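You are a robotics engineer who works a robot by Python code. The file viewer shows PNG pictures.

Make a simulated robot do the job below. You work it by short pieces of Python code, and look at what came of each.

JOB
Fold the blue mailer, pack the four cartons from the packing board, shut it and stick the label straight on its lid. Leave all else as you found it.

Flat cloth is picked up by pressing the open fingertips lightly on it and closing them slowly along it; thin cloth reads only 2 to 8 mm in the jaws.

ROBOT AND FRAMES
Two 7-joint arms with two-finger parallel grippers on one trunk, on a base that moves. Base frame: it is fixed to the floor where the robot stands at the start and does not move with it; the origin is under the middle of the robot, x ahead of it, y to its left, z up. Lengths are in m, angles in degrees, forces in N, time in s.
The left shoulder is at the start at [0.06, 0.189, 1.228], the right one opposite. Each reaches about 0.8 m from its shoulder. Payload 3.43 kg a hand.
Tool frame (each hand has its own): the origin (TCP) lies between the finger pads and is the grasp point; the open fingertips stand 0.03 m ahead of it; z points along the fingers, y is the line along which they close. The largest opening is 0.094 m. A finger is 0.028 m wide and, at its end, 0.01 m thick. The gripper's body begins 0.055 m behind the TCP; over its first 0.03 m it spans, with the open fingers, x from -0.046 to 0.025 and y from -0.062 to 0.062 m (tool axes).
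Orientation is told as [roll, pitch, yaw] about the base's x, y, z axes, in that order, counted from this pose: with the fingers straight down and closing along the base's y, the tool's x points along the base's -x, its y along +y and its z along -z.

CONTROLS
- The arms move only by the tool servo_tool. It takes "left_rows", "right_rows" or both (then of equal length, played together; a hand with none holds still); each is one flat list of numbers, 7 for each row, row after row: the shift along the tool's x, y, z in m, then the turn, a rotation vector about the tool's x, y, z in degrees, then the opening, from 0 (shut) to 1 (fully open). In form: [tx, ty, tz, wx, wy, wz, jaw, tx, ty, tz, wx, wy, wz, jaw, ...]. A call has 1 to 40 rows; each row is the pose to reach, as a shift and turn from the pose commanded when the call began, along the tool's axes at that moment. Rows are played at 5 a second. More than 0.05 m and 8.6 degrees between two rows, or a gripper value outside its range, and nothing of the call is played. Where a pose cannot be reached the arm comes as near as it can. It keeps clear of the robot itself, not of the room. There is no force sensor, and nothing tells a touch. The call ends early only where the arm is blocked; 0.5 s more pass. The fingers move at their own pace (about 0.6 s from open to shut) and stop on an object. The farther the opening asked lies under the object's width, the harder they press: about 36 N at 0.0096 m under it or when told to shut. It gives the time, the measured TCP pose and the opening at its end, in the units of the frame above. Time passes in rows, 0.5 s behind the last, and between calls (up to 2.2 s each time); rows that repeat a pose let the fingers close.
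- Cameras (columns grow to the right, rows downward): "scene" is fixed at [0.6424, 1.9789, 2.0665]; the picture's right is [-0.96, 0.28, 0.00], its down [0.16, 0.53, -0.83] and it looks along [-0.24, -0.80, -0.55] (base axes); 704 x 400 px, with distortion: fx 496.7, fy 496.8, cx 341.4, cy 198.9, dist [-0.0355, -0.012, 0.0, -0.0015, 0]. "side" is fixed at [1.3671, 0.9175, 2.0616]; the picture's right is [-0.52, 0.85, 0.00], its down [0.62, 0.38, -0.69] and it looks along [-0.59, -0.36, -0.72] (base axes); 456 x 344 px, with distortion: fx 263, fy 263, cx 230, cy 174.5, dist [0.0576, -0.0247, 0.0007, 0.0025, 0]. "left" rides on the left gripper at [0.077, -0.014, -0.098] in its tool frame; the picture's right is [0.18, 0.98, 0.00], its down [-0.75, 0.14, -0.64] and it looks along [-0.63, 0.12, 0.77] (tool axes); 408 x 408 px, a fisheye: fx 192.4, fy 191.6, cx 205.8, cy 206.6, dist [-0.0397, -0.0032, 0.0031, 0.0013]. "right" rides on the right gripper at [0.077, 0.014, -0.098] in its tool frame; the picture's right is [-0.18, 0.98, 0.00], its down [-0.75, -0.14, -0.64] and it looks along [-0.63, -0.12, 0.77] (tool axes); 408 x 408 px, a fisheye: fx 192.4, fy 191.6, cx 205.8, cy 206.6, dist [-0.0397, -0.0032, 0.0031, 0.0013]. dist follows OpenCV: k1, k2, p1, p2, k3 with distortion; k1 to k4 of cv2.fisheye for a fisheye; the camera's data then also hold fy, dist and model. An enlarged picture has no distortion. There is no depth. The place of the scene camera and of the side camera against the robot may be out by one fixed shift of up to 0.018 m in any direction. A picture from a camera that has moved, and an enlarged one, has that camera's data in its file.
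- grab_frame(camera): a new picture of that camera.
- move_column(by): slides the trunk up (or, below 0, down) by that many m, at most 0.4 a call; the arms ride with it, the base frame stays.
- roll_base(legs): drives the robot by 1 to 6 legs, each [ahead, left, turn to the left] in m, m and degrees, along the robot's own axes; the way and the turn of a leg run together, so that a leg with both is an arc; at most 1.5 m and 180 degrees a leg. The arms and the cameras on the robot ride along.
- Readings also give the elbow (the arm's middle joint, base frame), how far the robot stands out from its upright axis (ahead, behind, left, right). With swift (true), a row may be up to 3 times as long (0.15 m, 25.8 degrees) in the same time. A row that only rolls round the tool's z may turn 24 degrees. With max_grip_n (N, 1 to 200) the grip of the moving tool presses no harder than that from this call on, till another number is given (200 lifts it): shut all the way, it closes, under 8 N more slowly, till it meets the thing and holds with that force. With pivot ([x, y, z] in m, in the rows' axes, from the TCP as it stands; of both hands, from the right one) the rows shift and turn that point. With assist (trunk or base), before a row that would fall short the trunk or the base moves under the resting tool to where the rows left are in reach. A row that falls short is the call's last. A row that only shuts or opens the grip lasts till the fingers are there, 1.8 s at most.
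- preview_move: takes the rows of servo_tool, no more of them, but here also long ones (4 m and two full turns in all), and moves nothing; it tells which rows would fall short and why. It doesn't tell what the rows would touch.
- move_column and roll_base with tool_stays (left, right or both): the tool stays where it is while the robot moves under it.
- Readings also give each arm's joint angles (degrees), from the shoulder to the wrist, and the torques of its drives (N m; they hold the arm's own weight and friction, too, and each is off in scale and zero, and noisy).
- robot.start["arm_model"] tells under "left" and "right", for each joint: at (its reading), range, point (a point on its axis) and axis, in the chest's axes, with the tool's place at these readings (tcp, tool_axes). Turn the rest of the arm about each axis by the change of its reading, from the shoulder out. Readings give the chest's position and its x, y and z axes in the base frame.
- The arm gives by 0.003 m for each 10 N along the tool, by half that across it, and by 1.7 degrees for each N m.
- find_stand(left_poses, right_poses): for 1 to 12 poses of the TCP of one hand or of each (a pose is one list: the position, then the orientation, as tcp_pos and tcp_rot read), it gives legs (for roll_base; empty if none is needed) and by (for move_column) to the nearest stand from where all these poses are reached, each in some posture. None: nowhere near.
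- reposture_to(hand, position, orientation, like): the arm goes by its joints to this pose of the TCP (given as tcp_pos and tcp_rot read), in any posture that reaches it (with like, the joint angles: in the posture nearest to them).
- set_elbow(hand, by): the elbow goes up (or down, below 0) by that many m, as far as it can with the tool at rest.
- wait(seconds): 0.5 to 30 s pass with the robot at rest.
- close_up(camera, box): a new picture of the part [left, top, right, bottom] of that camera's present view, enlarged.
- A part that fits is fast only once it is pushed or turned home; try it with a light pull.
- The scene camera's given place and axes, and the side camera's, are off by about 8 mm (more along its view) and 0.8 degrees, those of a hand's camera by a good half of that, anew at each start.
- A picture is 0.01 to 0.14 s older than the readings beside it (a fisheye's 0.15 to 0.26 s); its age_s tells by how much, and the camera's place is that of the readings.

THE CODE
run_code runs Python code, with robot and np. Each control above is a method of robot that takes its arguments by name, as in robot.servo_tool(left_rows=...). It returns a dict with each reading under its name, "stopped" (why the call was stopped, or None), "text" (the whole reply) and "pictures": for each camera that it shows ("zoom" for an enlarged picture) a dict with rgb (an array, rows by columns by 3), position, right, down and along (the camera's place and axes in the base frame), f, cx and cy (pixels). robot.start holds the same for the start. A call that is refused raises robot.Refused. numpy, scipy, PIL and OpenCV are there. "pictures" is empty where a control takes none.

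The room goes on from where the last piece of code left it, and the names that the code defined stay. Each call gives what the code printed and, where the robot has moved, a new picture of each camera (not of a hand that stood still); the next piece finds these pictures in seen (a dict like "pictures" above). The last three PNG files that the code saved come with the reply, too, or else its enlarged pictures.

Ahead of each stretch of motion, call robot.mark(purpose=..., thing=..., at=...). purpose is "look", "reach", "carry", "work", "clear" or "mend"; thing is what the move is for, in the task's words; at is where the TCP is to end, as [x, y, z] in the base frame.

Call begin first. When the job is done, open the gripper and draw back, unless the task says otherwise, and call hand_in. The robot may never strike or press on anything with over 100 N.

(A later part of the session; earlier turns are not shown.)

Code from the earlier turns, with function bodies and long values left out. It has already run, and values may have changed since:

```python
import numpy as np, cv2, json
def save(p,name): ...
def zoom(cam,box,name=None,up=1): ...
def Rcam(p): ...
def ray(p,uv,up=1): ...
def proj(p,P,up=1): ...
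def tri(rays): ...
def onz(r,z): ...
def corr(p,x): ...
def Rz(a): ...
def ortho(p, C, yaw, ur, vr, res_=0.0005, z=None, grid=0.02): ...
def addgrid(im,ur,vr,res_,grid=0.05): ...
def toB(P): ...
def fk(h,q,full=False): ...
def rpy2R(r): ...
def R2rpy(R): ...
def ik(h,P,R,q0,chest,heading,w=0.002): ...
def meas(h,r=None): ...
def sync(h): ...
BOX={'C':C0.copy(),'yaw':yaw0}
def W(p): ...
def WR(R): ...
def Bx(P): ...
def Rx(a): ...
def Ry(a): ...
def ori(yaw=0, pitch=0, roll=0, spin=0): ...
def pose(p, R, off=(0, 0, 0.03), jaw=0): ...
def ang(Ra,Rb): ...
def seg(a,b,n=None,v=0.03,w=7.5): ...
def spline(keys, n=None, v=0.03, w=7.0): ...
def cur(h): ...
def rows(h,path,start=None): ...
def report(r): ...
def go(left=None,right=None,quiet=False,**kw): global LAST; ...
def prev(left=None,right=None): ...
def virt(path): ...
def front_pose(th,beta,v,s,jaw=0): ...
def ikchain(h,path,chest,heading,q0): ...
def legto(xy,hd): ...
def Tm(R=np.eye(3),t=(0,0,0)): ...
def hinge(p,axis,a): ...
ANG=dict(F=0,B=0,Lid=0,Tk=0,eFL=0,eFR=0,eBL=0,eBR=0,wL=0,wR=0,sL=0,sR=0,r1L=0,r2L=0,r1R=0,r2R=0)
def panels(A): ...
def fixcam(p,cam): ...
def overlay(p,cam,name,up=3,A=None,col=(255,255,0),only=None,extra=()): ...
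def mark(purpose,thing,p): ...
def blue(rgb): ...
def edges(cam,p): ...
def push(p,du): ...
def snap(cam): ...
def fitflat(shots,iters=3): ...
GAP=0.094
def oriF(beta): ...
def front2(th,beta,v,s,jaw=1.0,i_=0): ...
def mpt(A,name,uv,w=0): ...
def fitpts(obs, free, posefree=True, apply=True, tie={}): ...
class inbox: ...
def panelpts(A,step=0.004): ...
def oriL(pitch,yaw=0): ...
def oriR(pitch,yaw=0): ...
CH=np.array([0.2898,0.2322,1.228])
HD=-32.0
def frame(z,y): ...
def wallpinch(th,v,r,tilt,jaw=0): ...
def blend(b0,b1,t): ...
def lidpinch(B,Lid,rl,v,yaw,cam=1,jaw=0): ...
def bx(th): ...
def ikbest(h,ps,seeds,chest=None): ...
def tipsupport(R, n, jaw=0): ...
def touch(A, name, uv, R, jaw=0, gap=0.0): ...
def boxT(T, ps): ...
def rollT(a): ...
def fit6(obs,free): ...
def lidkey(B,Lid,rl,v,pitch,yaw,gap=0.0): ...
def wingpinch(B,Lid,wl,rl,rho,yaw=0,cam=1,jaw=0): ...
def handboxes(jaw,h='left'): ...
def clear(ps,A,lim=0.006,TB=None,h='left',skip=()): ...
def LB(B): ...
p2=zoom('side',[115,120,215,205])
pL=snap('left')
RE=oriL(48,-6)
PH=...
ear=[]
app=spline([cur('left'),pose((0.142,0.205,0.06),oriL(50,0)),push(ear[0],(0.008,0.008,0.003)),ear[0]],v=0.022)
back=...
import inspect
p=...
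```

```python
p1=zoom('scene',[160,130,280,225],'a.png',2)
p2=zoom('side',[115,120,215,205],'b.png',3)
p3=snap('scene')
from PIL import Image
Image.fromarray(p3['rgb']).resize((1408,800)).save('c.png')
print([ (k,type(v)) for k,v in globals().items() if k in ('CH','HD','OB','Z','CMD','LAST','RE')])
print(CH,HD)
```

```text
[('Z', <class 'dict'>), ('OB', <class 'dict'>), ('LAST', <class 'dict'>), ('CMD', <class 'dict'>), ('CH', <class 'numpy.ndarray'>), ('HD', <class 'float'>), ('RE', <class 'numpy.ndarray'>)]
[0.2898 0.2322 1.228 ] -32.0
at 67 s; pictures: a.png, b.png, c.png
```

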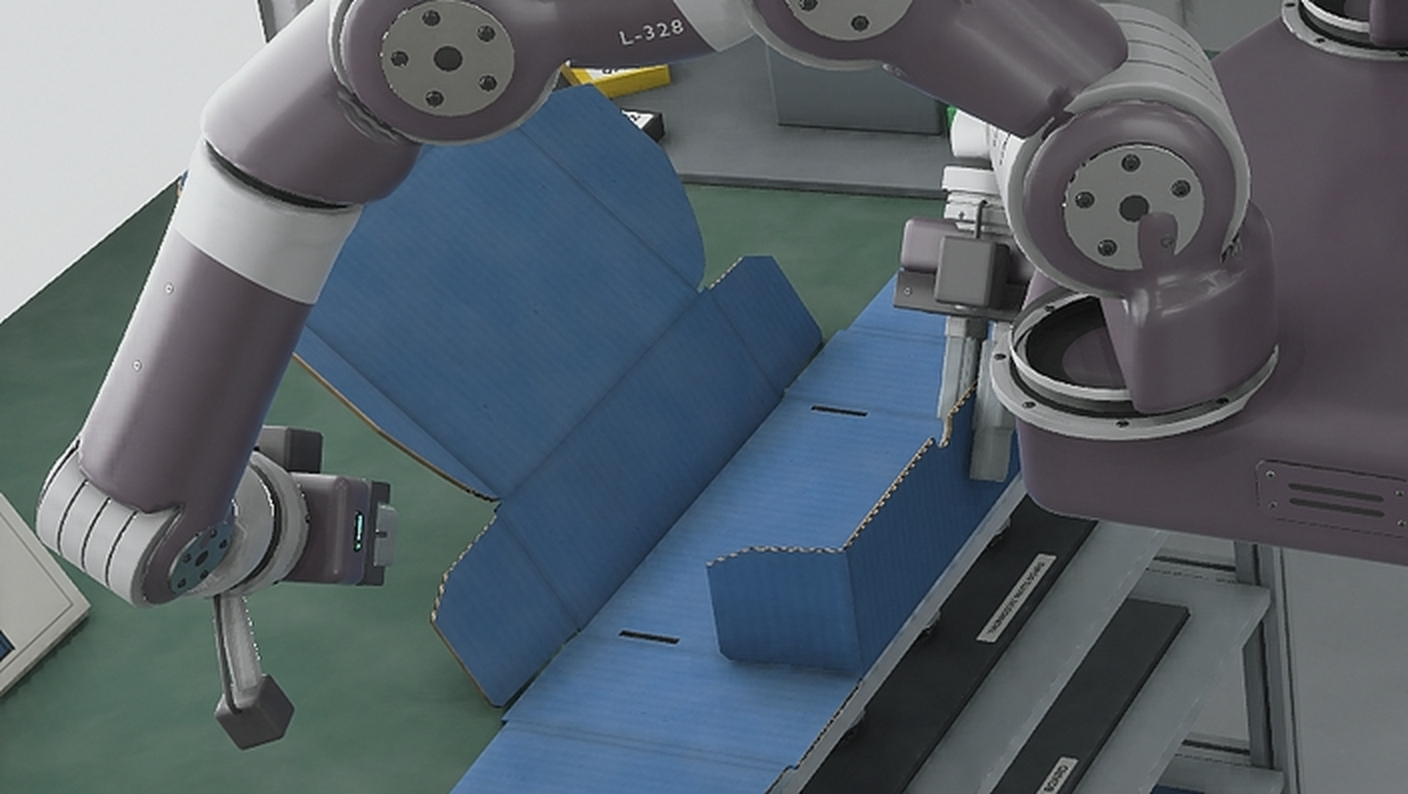

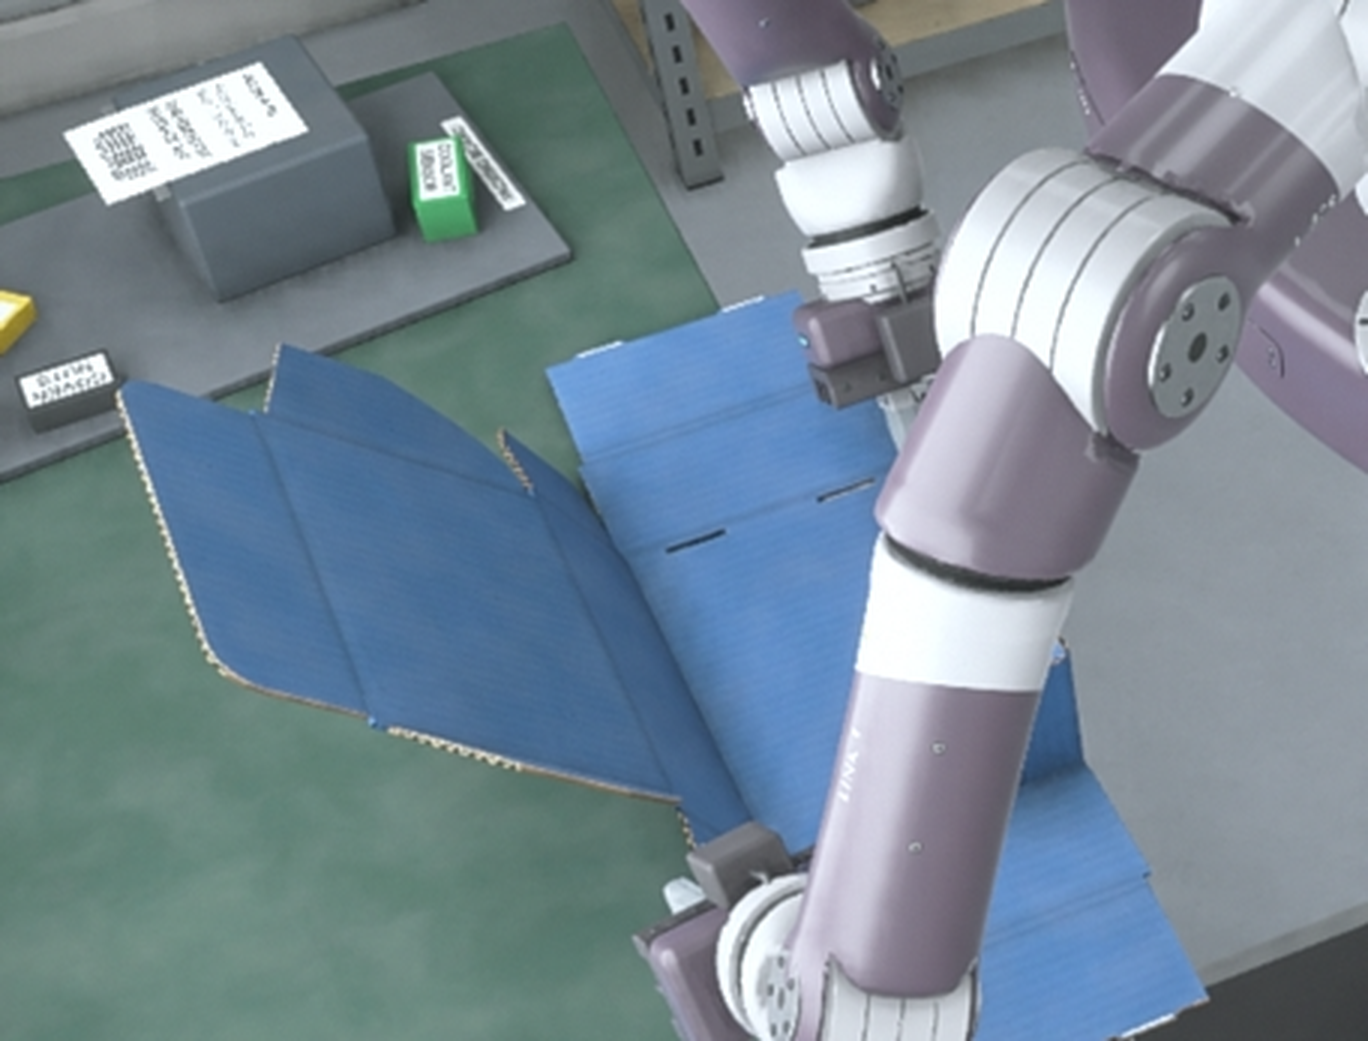

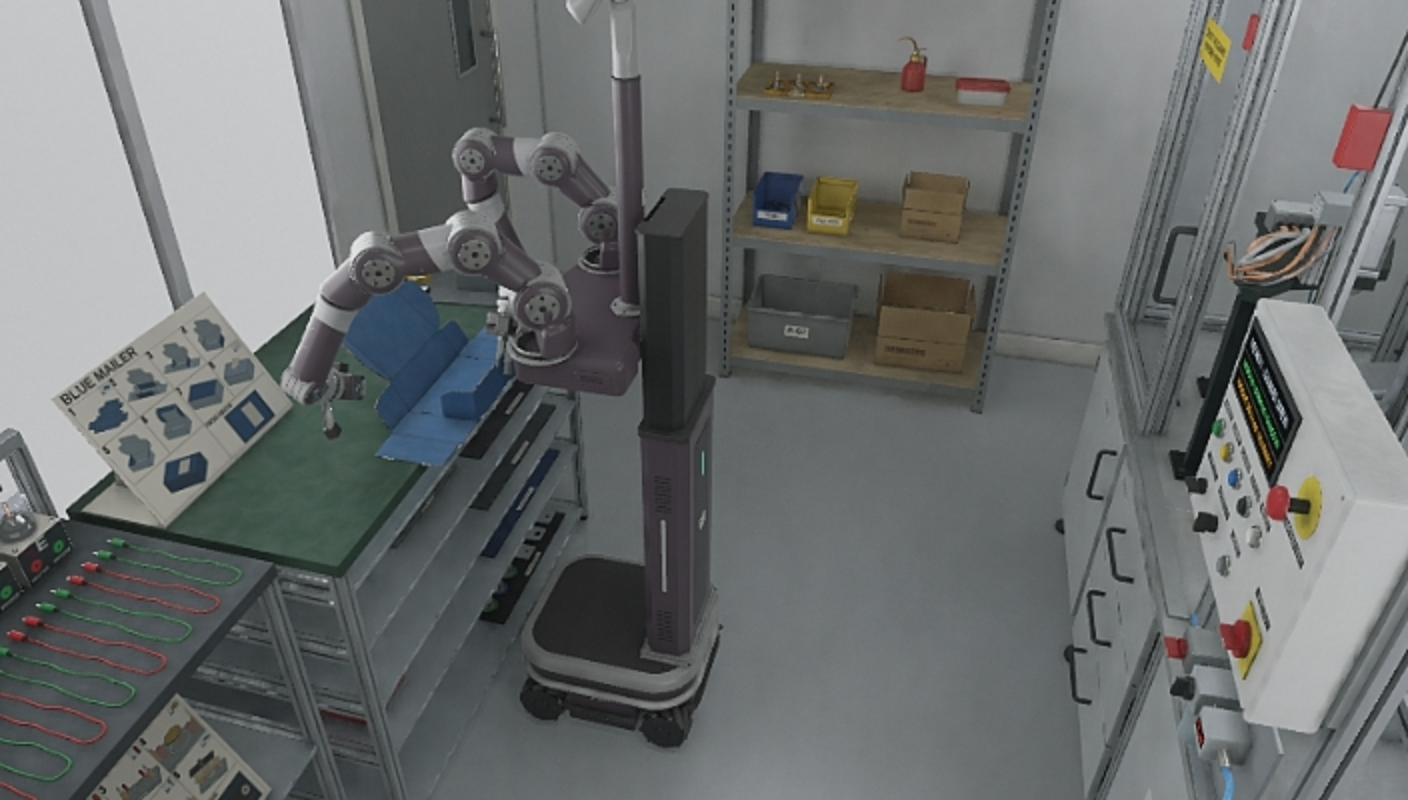

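```python
up=lambda p,dz:(p[0]+np.array([0,0,dz]),p[1],p[2])
app2=app[:-2]+[up(app[-2],0.003),up(app[-1],0.004)]
path=app2+[up(ear[1],0.002)]+ear[2:]+back
print(prev(path))
mark('work','back-left ear of the mailer',ear[-1])
r=go(path)
p1=zoom('scene',[160,130,280,225],'a.png',2)
p2=zoom('side',[115,120,215,205],'b.png',3)
```

```text
every row is in reach
left tip(B) [0.0563 0.1162 0.0525] err mm [ 0.5 -0.9 -0.5] deg 0.3 gap 0.0002 q [16.6, 33.6, 53.6, 76.4, -122.4, -53.5, 19.3] tq [0.11, -11.1, -6.8, -1.32, 0.3, -0.8, -0.22]
right tip(B) [-0.0784 -0.0285  0.0272] err mm [ 1.7 -0.1  0.9] deg 0.3 gap 0.0069 q [-9.9, 40.2, 34.0, 125.6, -55.8, -40.4, -31.0] tq [0.5, -9.25, -4.85, 1.08, -0.41, -0.42, 0.03]
t 71.7 stopped None chest [0.2911, 0.2332, 1.2236] [0.2876, 0.2308, -32.0]
at 72 s; pictures: scene, left, side, a.png, b.png
```

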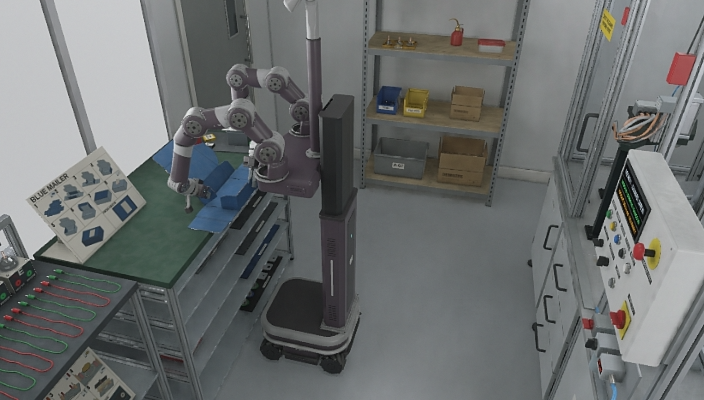

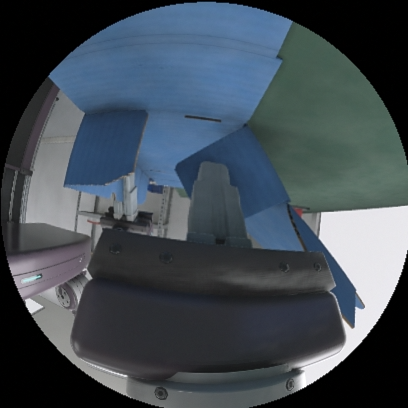

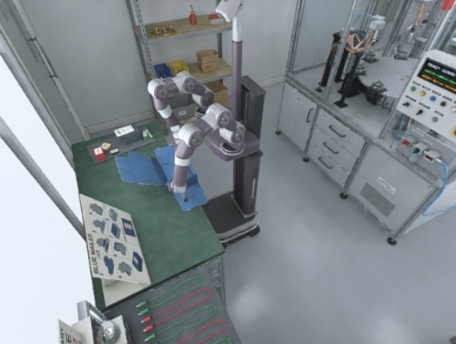

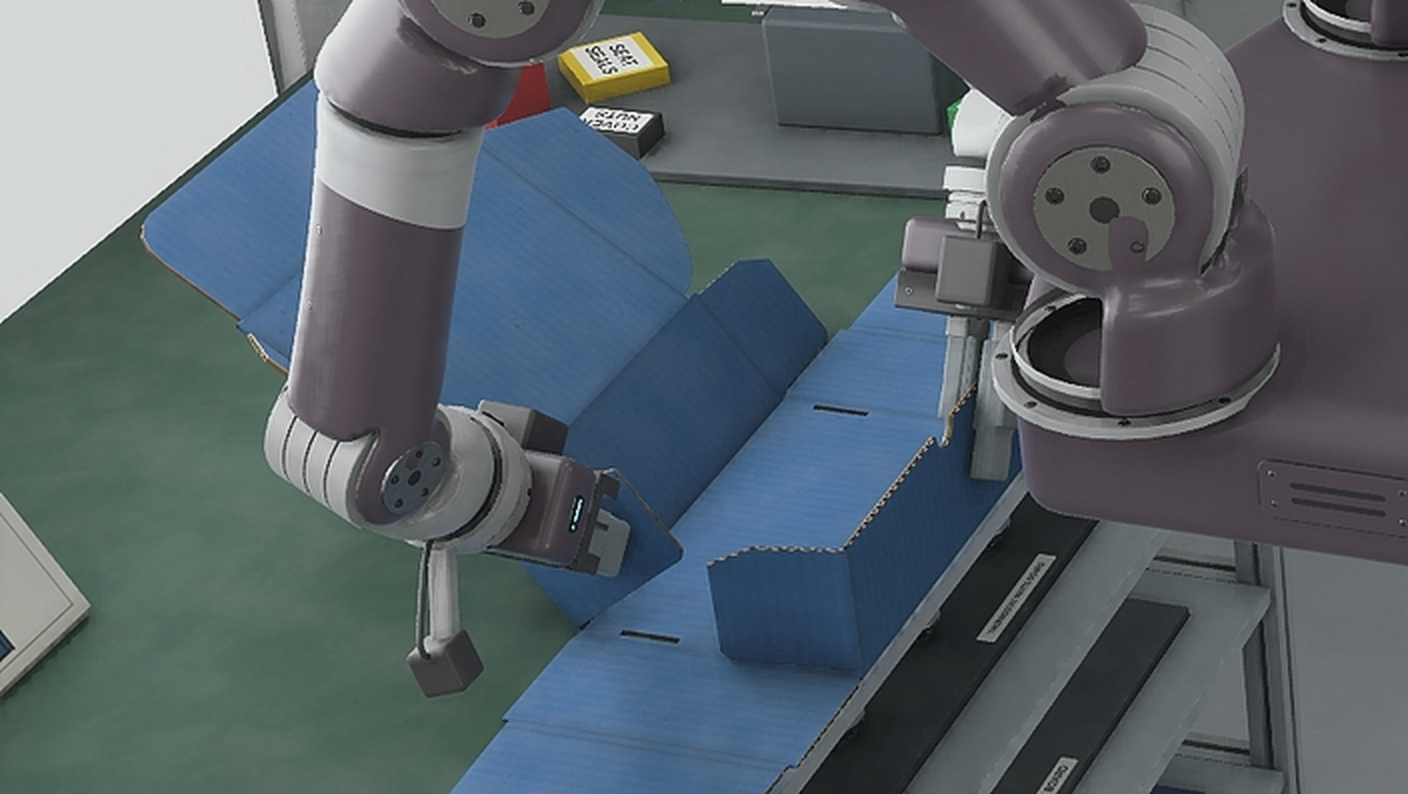

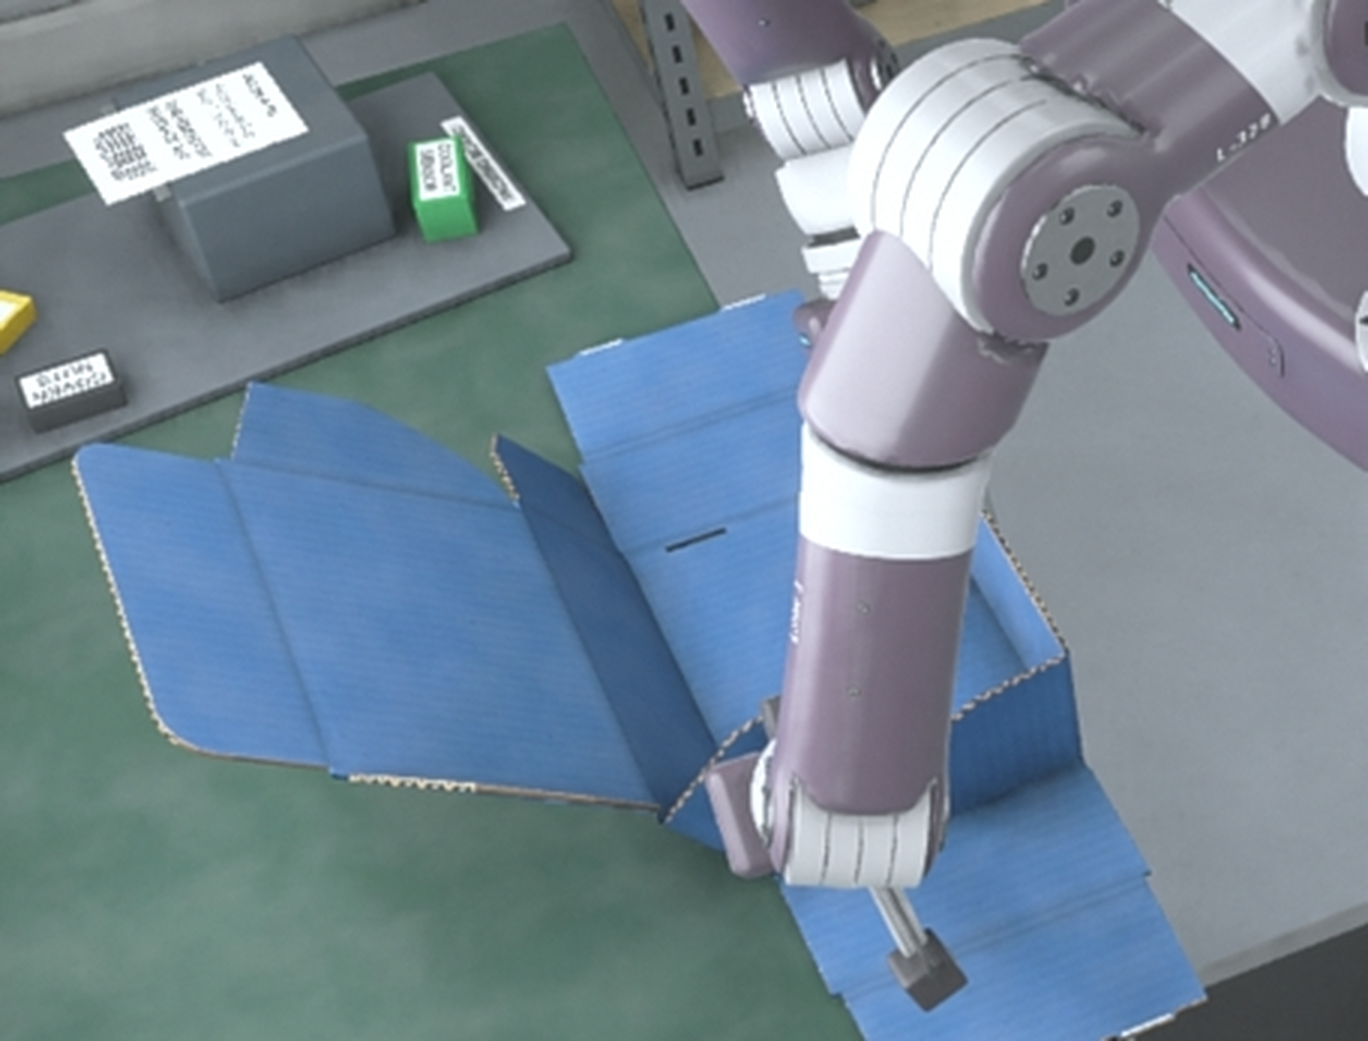

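```python
A=dict(ANG); A['B']=57; A['eBL']=97; A['Lid']=-23
pL=zoom('left',[40,40,360,300],'l0.png',3)
overlay(p1,'scene','a.png',2,A); overlay(p2,'side','b.png',3,A); overlay(pL,'left','c.png',3,A)
P=panels(A)
for k,v in P.items():
    if k in('eBL','eFL','B','F','sL','rL','iL','wL','Tk','Lid'): print(k,np.round(v[1],4).tolist() if isinstance(v,(tuple,list)) else v)
```

```text
F [[0.0485, 0.0, 0.9988, -0.0732], [0.0, 1.0, 0.0, 0.0], [-0.9988, 0.0, 0.0485, -0.0798], [0.0, 0.0, 0.0, 1.0]]
B [[0.5446, -0.0, -0.8387, 0.0345], [0.0, 1.0, -0.0, 0.0], [0.8387, 0.0, 0.5446, -0.0665], [0.0, 0.0, 0.0, 1.0]]
Lid [[0.829, 0.0, -0.5592, -0.0097], [0.0, 1.0, 0.0, 0.0], [0.5592, 0.0, 0.829, -0.0222], [0.0, 0.0, 0.0, 1.0]]
Tk [[0.8353, 0.0, -0.5497, -0.0117], [0.0, 1.0, 0.0, 0.0], [0.5497, 0.0, 0.8353, -0.0193], [0.0, 0.0, 0.0, 1.0]]
eFL [[0.0485, 0.9836, 0.1737, -0.1925], [0.0, 0.1739, -0.9848, 0.0977], [-0.9988, 0.0477, 0.0084, -0.0856], [0.0, 0.0, 0.0, 1.0]]
eBL [[0.5446, -0.8324, 0.1022, 0.1358], [0.0, -0.1219, -0.9925, 0.1331], [0.8387, 0.5406, -0.0664, -0.1323], [0.0, 0.0, 0.0, 1.0]]
wL [[0.829, -0.3086, -0.4663, 0.025], [0.0, 0.8339, -0.5519, 0.0178], [0.5592, 0.4575, 0.6914, -0.0737], [0.0, 0.0, 0.0, 1.0]]
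sL [[1.0, 0.0, 0.0, 0.0], [0.0, 1.0, 0.0, 0.0], [0.0, 0.0, 1.0, 0.0], [0.0, 0.0, 0.0, 1.0]]
rL [[1.0, 0.0, 0.0, 0.0], [0.0, 1.0, 0.0, 0.0], [0.0, 0.0, 1.0, 0.0], [0.0, 0.0, 0.0, 1.0]]
iL [[1.0, 0.0, 0.0, 0.0], [0.0, 1.0, 0.0, 0.0], [0.0, 0.0, 1.0, 0.0], [0.0, 0.0, 0.0, 1.0]]
at 72 s; pictures: a.png, b.png, c.png
```

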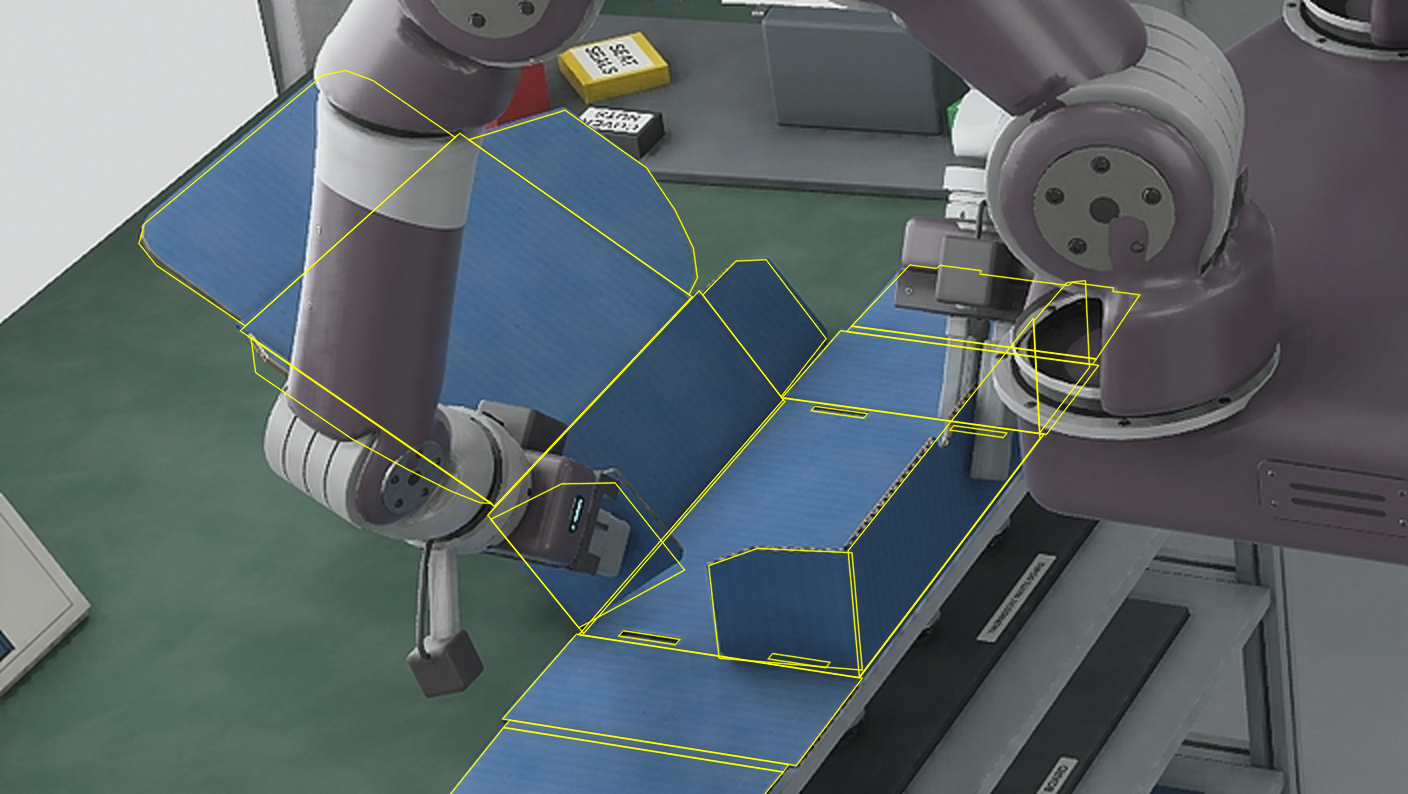

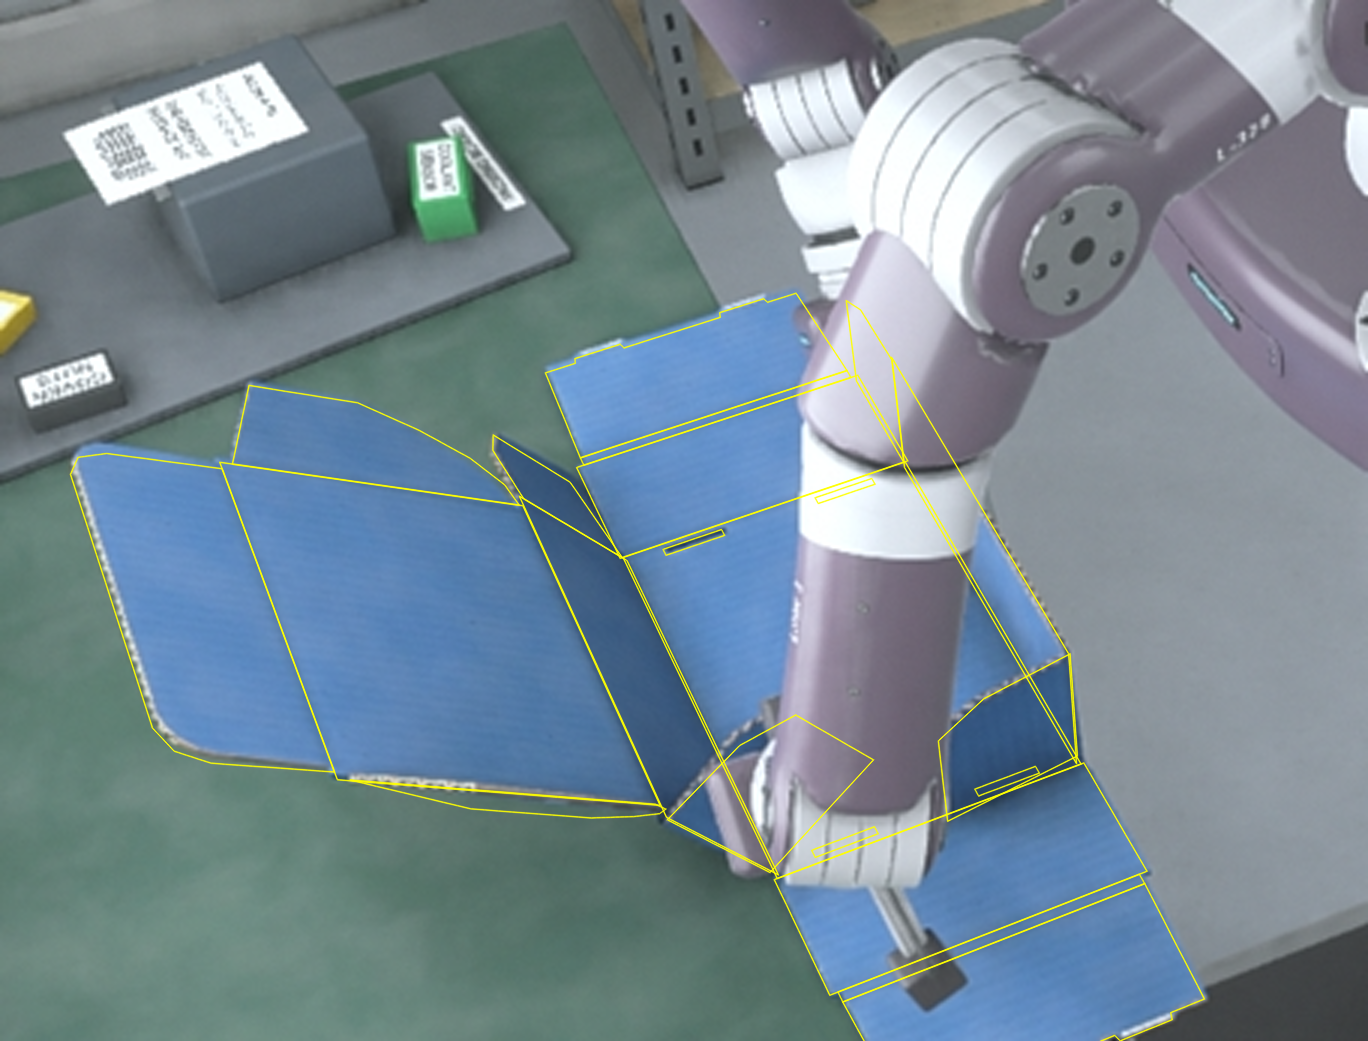

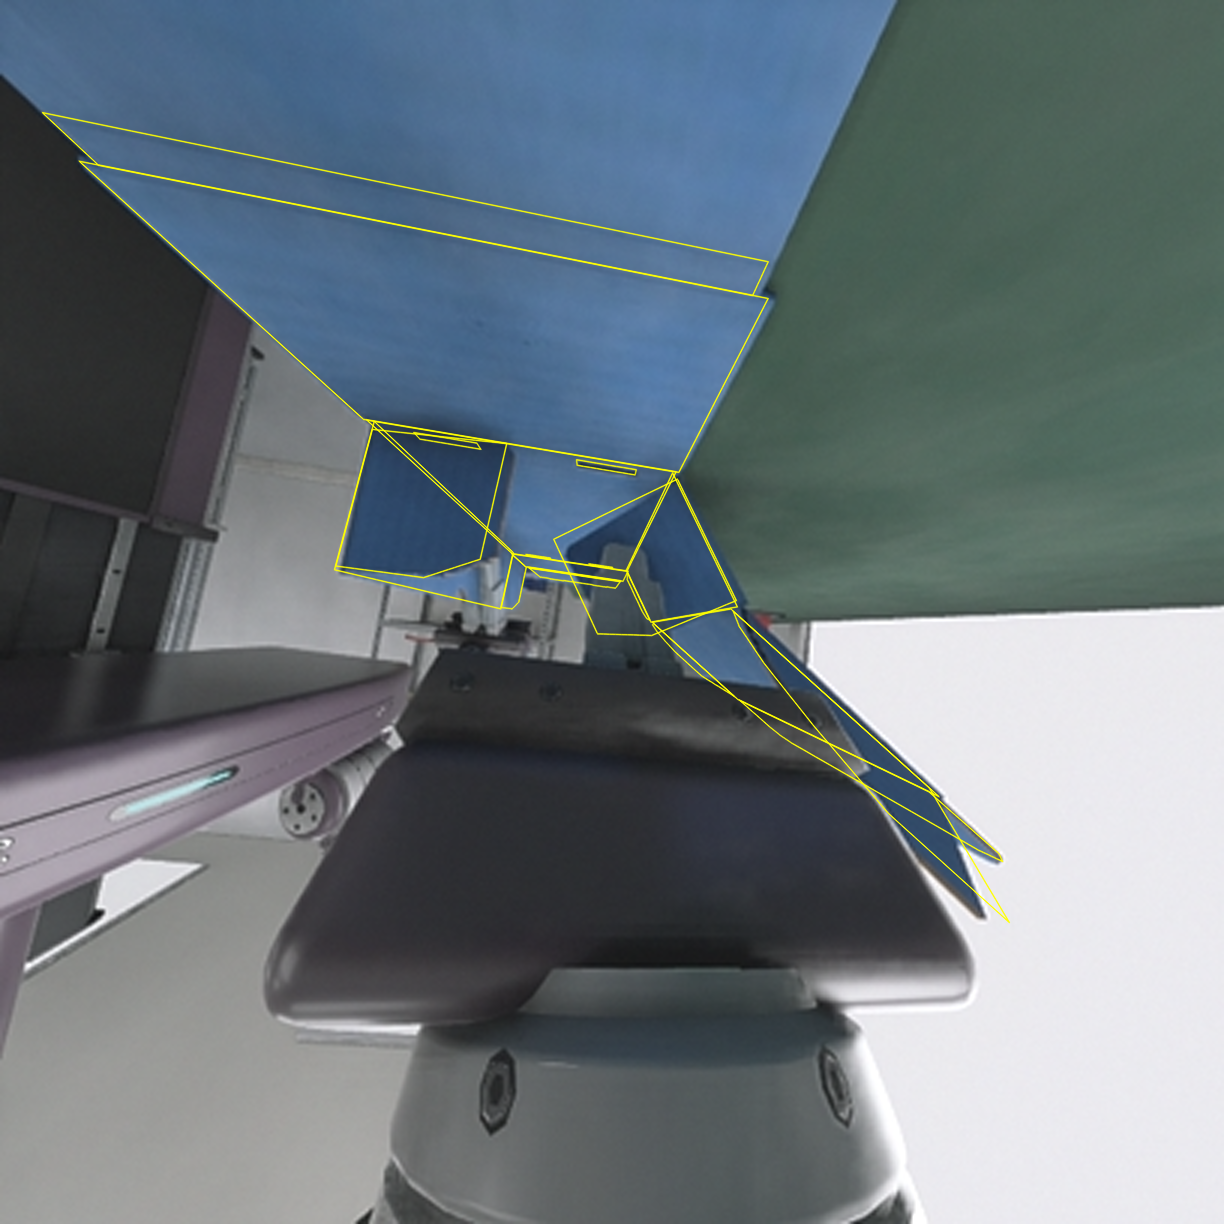

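```python
pa=zoom('scene',[195,175,245,215],'a.png',2)
pb=zoom('scene',[228,135,262,190],'b.png',3)
pc=zoom('left',[150,140,290,280],'c.png',3)
P=panels(A)
for k in('eBL','eFL','B','F','sR','rR','iR','wR','Tk','Lid','base'): print(k,np.round(P[k][0],4).tolist(),len(P[k]))
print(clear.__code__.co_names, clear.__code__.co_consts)
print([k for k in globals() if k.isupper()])
```

```text
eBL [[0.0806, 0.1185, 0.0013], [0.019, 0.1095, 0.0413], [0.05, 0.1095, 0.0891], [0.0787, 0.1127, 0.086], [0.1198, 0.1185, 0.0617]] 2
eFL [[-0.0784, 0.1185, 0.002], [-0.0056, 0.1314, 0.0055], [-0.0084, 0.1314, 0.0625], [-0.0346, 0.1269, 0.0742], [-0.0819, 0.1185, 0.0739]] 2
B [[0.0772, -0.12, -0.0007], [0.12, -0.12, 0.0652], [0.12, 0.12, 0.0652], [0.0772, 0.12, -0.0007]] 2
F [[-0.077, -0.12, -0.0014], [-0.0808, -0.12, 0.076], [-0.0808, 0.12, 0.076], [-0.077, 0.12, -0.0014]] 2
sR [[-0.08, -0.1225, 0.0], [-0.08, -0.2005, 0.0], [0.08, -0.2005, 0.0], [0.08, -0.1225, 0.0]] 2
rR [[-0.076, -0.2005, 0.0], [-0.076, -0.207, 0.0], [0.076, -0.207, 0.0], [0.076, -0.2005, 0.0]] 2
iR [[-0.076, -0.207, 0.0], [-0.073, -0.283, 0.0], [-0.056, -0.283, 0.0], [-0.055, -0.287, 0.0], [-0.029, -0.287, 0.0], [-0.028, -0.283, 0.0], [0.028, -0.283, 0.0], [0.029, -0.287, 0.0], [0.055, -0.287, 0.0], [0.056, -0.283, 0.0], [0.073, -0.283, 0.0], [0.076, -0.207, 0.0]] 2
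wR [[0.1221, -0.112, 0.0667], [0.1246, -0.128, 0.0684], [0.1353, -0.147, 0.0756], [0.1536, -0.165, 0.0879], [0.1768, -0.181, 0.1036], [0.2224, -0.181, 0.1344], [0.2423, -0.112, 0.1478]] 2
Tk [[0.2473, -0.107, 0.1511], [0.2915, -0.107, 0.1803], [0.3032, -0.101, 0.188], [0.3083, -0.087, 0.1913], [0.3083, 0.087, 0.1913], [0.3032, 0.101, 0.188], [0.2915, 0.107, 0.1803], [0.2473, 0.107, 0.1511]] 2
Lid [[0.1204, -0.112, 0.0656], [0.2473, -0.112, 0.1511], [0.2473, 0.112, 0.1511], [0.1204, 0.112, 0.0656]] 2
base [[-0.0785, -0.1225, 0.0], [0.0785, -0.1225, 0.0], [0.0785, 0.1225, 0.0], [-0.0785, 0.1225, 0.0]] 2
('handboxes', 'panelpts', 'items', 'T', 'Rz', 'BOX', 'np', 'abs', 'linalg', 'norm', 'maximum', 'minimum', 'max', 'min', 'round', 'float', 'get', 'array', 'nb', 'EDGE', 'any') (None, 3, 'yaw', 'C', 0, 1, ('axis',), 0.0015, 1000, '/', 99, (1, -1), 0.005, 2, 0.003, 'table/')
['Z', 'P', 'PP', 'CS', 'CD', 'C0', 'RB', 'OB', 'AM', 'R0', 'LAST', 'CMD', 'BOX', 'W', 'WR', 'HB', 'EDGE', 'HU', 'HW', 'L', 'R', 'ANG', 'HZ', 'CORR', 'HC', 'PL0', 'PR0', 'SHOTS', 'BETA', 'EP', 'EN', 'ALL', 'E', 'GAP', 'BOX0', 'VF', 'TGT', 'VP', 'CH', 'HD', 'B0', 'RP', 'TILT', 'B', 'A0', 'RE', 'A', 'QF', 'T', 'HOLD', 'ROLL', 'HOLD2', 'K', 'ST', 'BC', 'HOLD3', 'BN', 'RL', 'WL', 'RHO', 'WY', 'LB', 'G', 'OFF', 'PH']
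at 72 s; pictures: a.png, c.png
```

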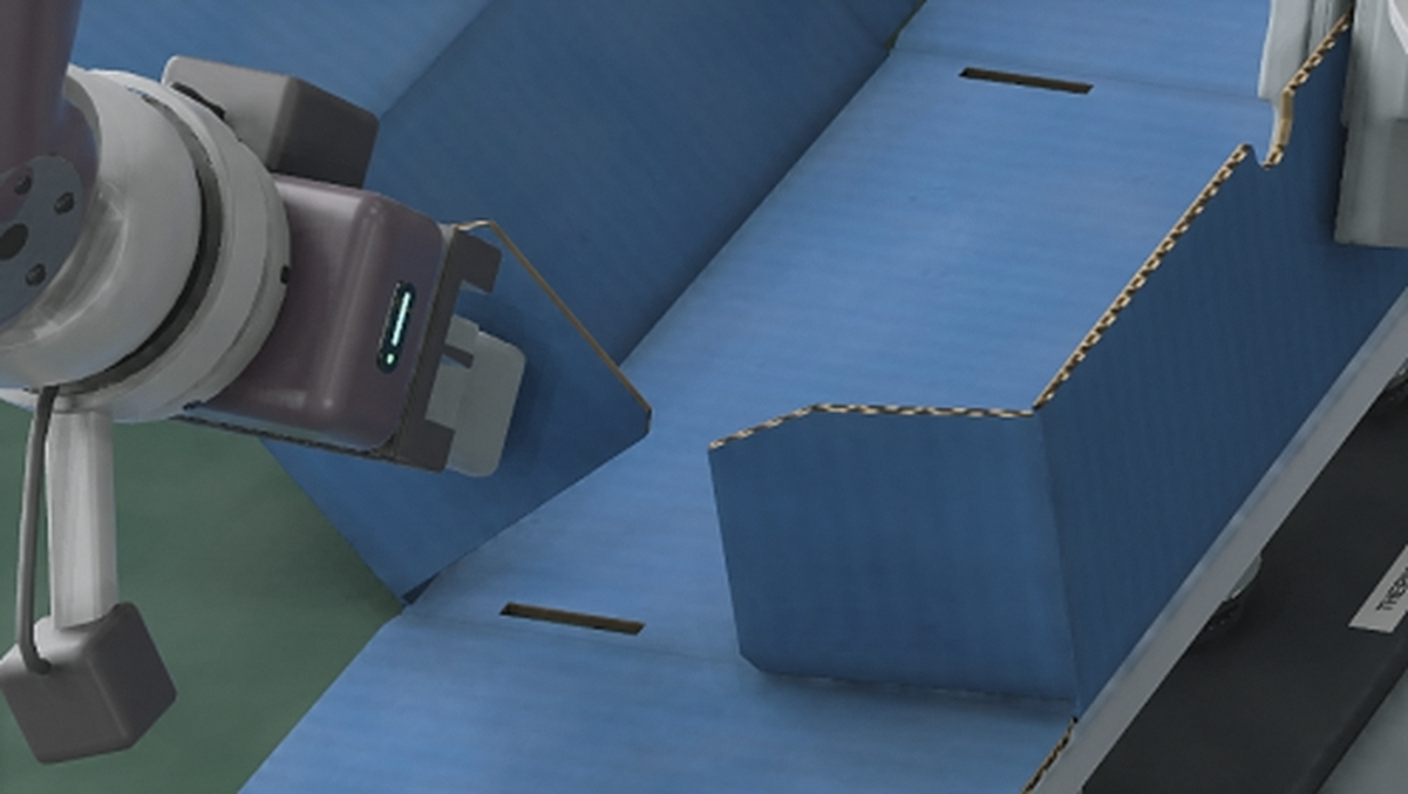

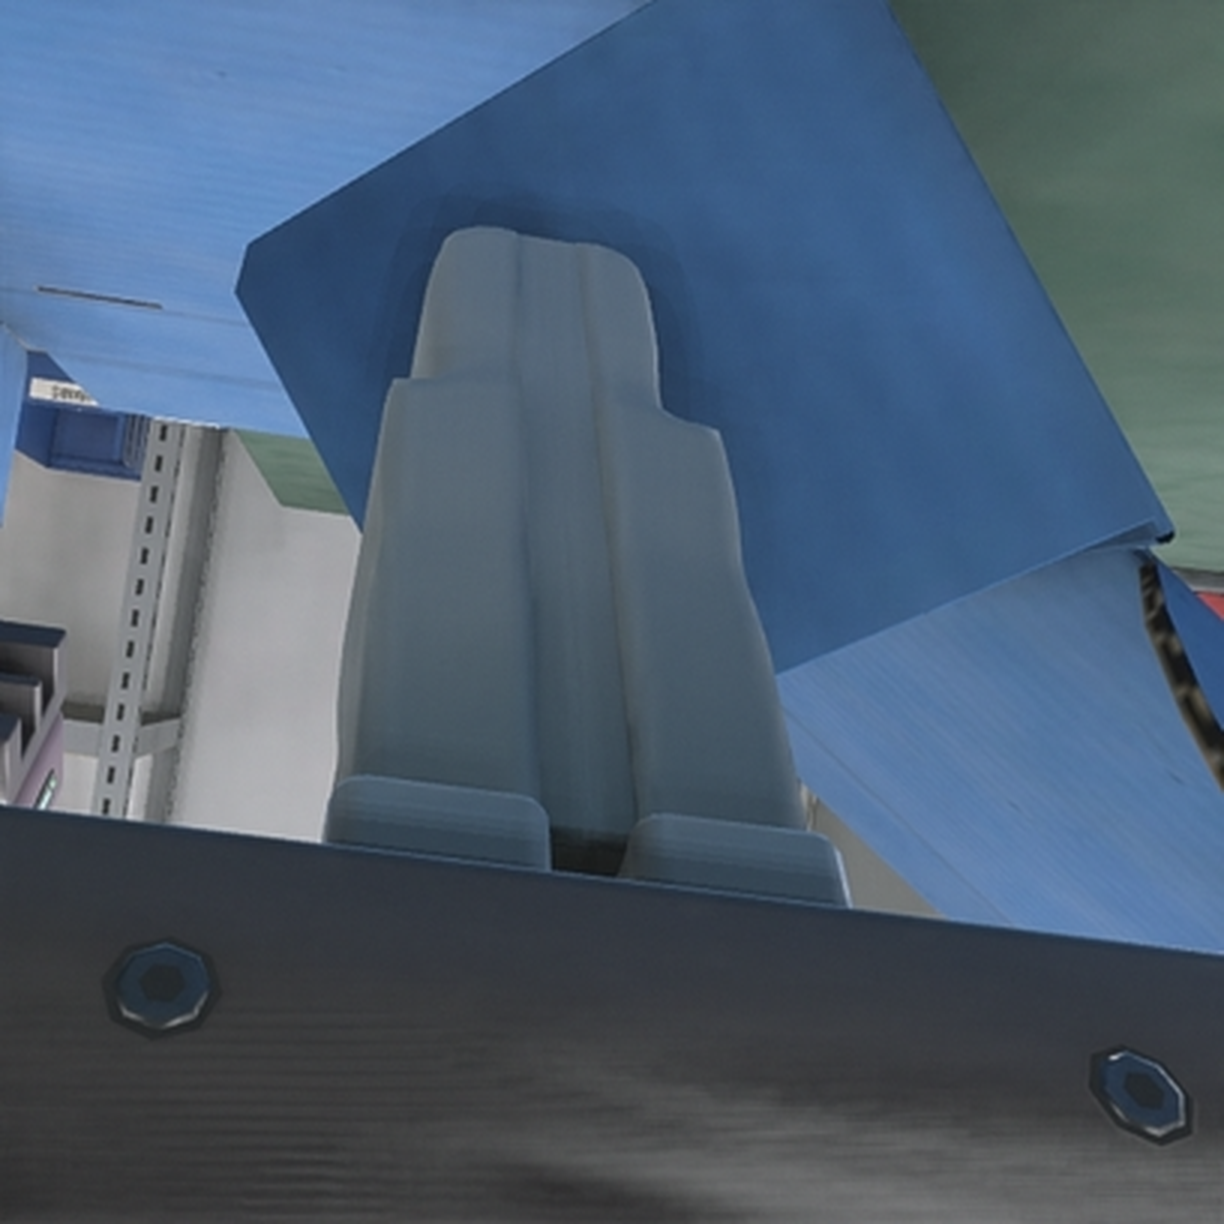

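```python
pb=zoom('scene',[226,150,256,190],'b2.png',3)
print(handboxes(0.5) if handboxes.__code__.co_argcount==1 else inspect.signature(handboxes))
def drawhand(p,cam,name,h,up=3,ps=None,jaw=None):
    import cv2
    pf=fixcam(p,cam)
    im=np.array(Image.fromarray(p['rgb']).resize((p['rgb'].shape[1]*up,p['rgb'].shape[0]*up),Image.BICUBIC))
    return im
print(meas('right'))
```

```text
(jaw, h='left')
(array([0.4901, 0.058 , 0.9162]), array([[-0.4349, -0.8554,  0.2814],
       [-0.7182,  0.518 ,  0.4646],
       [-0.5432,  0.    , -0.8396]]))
at 72 s; pictures: none, as the robot has not moved
```

```python
print(pb['rgb'].shape)
hb=handboxes(0.075,'right')
for k,v in (hb.items() if isinstance(hb,dict) else enumerate(hb)): print(k,v)
pb=zoom('scene',[215,148,275,192],'b2.png',2)
print(pb['rgb'].shape)
```

```text
(397, 704, 3)
0 ('tip', array([0.    , 0.0085, 0.0175]), array([0.014 , 0.005 , 0.0125]), array([[1., 0., 0.],
       [0., 1., 0.],
       [0., 0., 1.]]))
1 ('fing', array([ 0.   ,  0.01 , -0.025]), array([0.015 , 0.0085, 0.03  ]), array([[1., 0., 0.],
       [0., 1., 0.],
       [0., 0., 1.]]))
2 ('tip', array([ 0.    , -0.0085,  0.0175]), array([0.014 , 0.005 , 0.0125]), array([[1., 0., 0.],
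       [0., 1., 0.],
       [0., 0., 1.]]))
3 ('fing', array([ 0.   , -0.01 , -0.025]), array([0.015 , 0.0085, 0.03  ]), array([[1., 0., 0.],
       [0., 1., 0.],
       [0., 0., 1.]]))
4 ('body', array([ 0.  ,  0.  , -0.08]), array([0.025, 0.052, 0.025]), array([[1., 0., 0.],
       [0., 1., 0.],
       [0., 0., 1.]]))
5 ('gbox', array([-0.0355,  0.    , -0.0825]), array([0.0105, 0.022 , 0.0225]), array([[1., 0., 0.],
       [0., 1., 0.],
       [0., 0., 1.]]))
6 ('wrist', array([ 0.    ,  0.    , -0.1775]), array([0.04  , 0.04  , 0.0725]), array([[1., 0., 0.],
       [0., 1., 0.],
       [0., 0., 1.]]))
7 ('cam', array([ 0.0858,  0.0157, -0.1088]), array([0.016, 0.016, 0.016]), array([[-0.18, -0.75, -0.63],
       [ 0.98, -0.14, -0.12],
       [ 0.  , -0.64,  0.77]]))
(397, 704, 3)
at 72 s; pictures: b2.png
```

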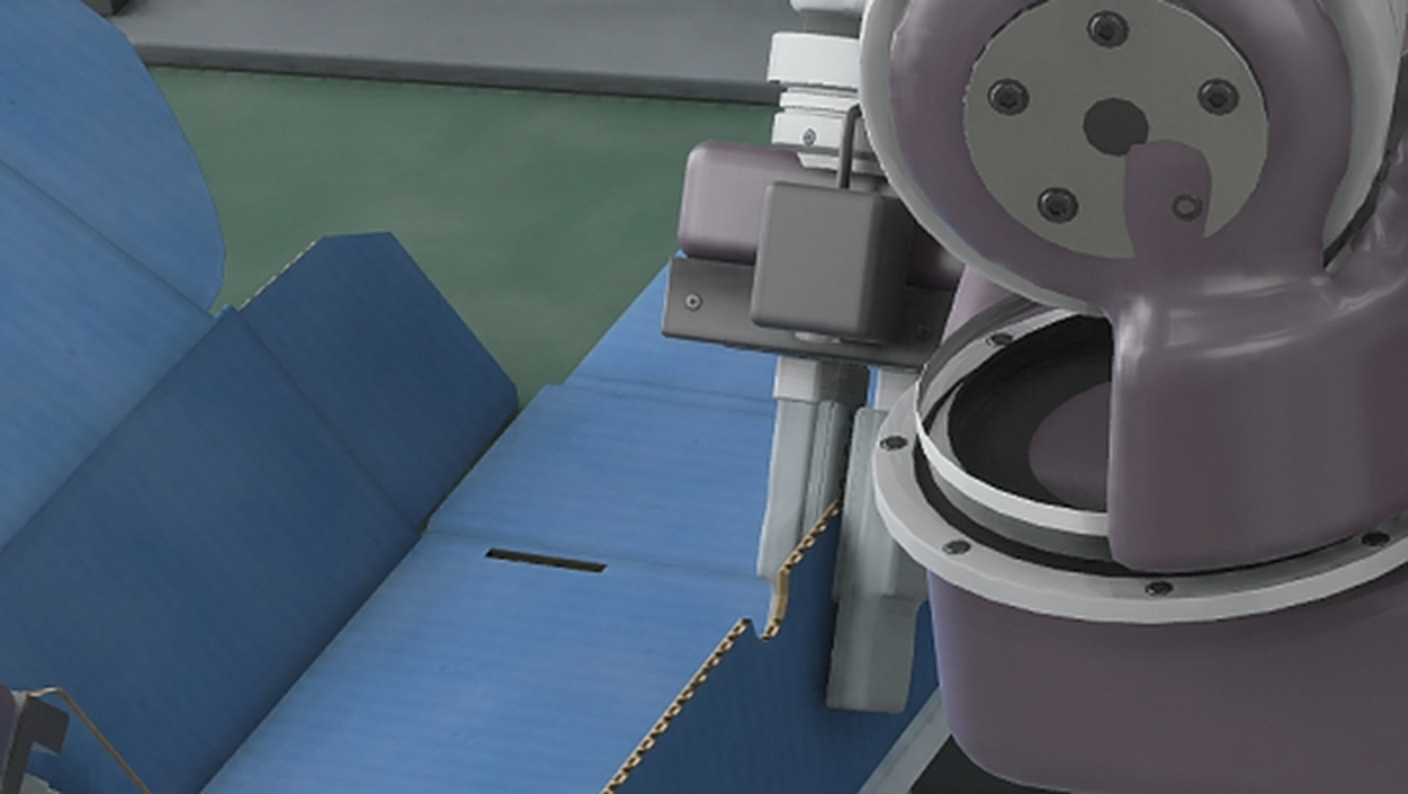

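```python
Pm,Rm=meas('left')
pcf=fixcam(pc,'left')
def toolray(p,uv,up,Pm,Rm):
    o,d=ray(p,uv,up); return Rm.T@(o-Pm),Rm.T@d
for nm,uv in (('blockL top',(440,788)),('blockR top',(740,822)),('blockL outer',(335,800)),('blockL inner',(547,830)),('blockR inner',(630,840)),('blockR outer',(843,870)),('palm edge',(590,876)),('step L',(395,380)),('step R',(718,432)),('tipL',(480,228)),('tipR',(610,250))):
    o,d=toolray(pcf,uv,3,Pm,Rm)
    print(nm,[np.round(o+d*(z-o[2])/d[2],4).tolist() for z in ((-0.055,-0.048,-0.043,-0.038) if 'block' in nm or 'palm' in nm else (0.0,0.005) if 'step' in nm else (0.026,0.03))])
Pr,Rr=meas('right')
pbf=fixcam(pb,'scene')
for nm,uv in (('rail L front',(665,335)),('rail front mid',(780,352)),('block front L',(777,398)),('block front R',(815,402)),('finger step',(760,572)),('finger2 step',(835,595)),('tip2',(830,705))):
    o,d=toolray(pbf,uv,2,Pr,Rr)
    print(nm,[np.round(o+d*(x-o[0])/d[0],4).tolist() for x in (-0.014,-0.019,-0.025)])
```

```text
blockL top [[0.0254, -0.0097, -0.055], [0.0176, -0.0085, -0.048], [0.0121, -0.0077, -0.043], [0.0066, -0.0068, -0.038]]
blockR top [[0.0257, 0.0047, -0.055], [0.018, 0.0081, -0.048], [0.0126, 0.0105, -0.043], [0.0071, 0.0129, -0.038]]
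blockL outer [[0.0236, -0.0144, -0.055], [0.0156, -0.0139, -0.048], [0.0099, -0.0136, -0.043], [0.0042, -0.0133, -0.038]]
blockL inner [[0.0234, -0.0042, -0.055], [0.0154, -0.0022, -0.048], [0.0096, -0.0007, -0.043], [0.0039, 0.0007, -0.038]]
blockR inner [[0.0235, -0.0001, -0.055], [0.0154, 0.0025, -0.048], [0.0097, 0.0044, -0.043], [0.004, 0.0063, -0.038]]
blockR outer [[0.0233, 0.0107, -0.055], [0.0152, 0.015, -0.048], [0.0094, 0.0181, -0.043], [0.0037, 0.0211, -0.038]]
palm edge [[0.0204, -0.0014, -0.055], [0.012, 0.0011, -0.048], [0.0059, 0.0029, -0.043], [-0.0002, 0.0046, -0.038]]
step L [[0.0121, -0.0124, 0.0], [0.0089, -0.0121, 0.005]]
step R [[0.0122, 0.0147, 0.0], [0.009, 0.0163, 0.005]]
tipL [[0.0138, -0.0057, 0.026], [0.0118, -0.0053, 0.03]]
tipR [[0.0138, 0.0069, 0.026], [0.0119, 0.0076, 0.03]]
rail L front [[-0.014, -0.0499, -0.056], [-0.019, -0.0476, -0.056], [-0.025, -0.045, -0.0559]]
rail front mid [[-0.014, -0.0192, -0.0557], [-0.019, -0.017, -0.0556], [-0.025, -0.0145, -0.0555]]
block front L [[-0.014, -0.0184, -0.0444], [-0.019, -0.0162, -0.0443], [-0.025, -0.0137, -0.0443]]
block front R [[-0.014, -0.0083, -0.0446], [-0.019, -0.0062, -0.0446], [-0.025, -0.0037, -0.0446]]
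finger step [[-0.014, -0.0168, -0.0014], [-0.019, -0.0146, -0.0014], [-0.025, -0.0121, -0.0015]]
finger2 step [[-0.014, 0.0035, 0.0017], [-0.019, 0.0056, 0.0016], [-0.025, 0.0081, 0.0015]]
tip2 [[-0.014, 0.006, 0.0286], [-0.019, 0.0081, 0.0285], [-0.025, 0.0106, 0.0283]]
at 72 s; pictures: none, as the robot has not moved
```

```python
ANG.update(B=58,Lid=-23,wL=48,eBL=88)
TH=25; RD=oriL(TH,0)
print(np.round(WR(np.eye(3)).T@RD,3))
NOOK=(0.014,0,-0.055)
def dpose(u,v,w,gap,th=TH): return pose((u,v,w),oriL(th,0),off=NOOK,jaw=gap/GAP)
def tipB(p): return np.round(Bx(p[0]+p[1]@np.array([0,0,.03])),4)
pre=dpose(0.048,0.122,0.100,0.0)
print(tipB(pre), tipB(cur('left')))
keys=[cur('left'),pose((0.045,0.134,0.070),oriL(44,-4)),pose((0.032,0.130,0.100),oriL(36,-2)),pose((0.032,0.106,0.100),oriL(29,0)),pose((0.040,0.096,0.062),oriL(25,0)),pre]
path=spline(keys)
print(len(path),prev(path))
for p in path: print(tipB(p),clear(p,ANG,0.012))
```

```text
[[-0.467  0.857  0.218]
 [ 0.777  0.515 -0.362]
 [-0.423  0.    -0.906]]
[0.048  0.0734 0.0289] [0.0559 0.1172 0.0528]
7 every row is in reach
[0.0452 0.1339 0.0689] {'eBL/tip': 0.1}
[0.0374 0.1321 0.0932] {'eBL/tip': 7.5}
[0.0296 0.1222 0.1004] {'eBL/tip': 10.8}
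[0.0334 0.1041 0.0983] {'eBL/tip': 6.6}
[0.0381 0.0985 0.0717] {'eBL/tip': -0.4, 'eBL/fing': -2.4}
[0.0433 0.0887 0.0485] {'eBL/tip': 8.5, 'eBL/fing': -2.9}
[0.048  0.0734 0.0289] {'eBL/fing': 2.7, 'eBL/body': 8.2}
at 72 s; pictures: scene, side
```

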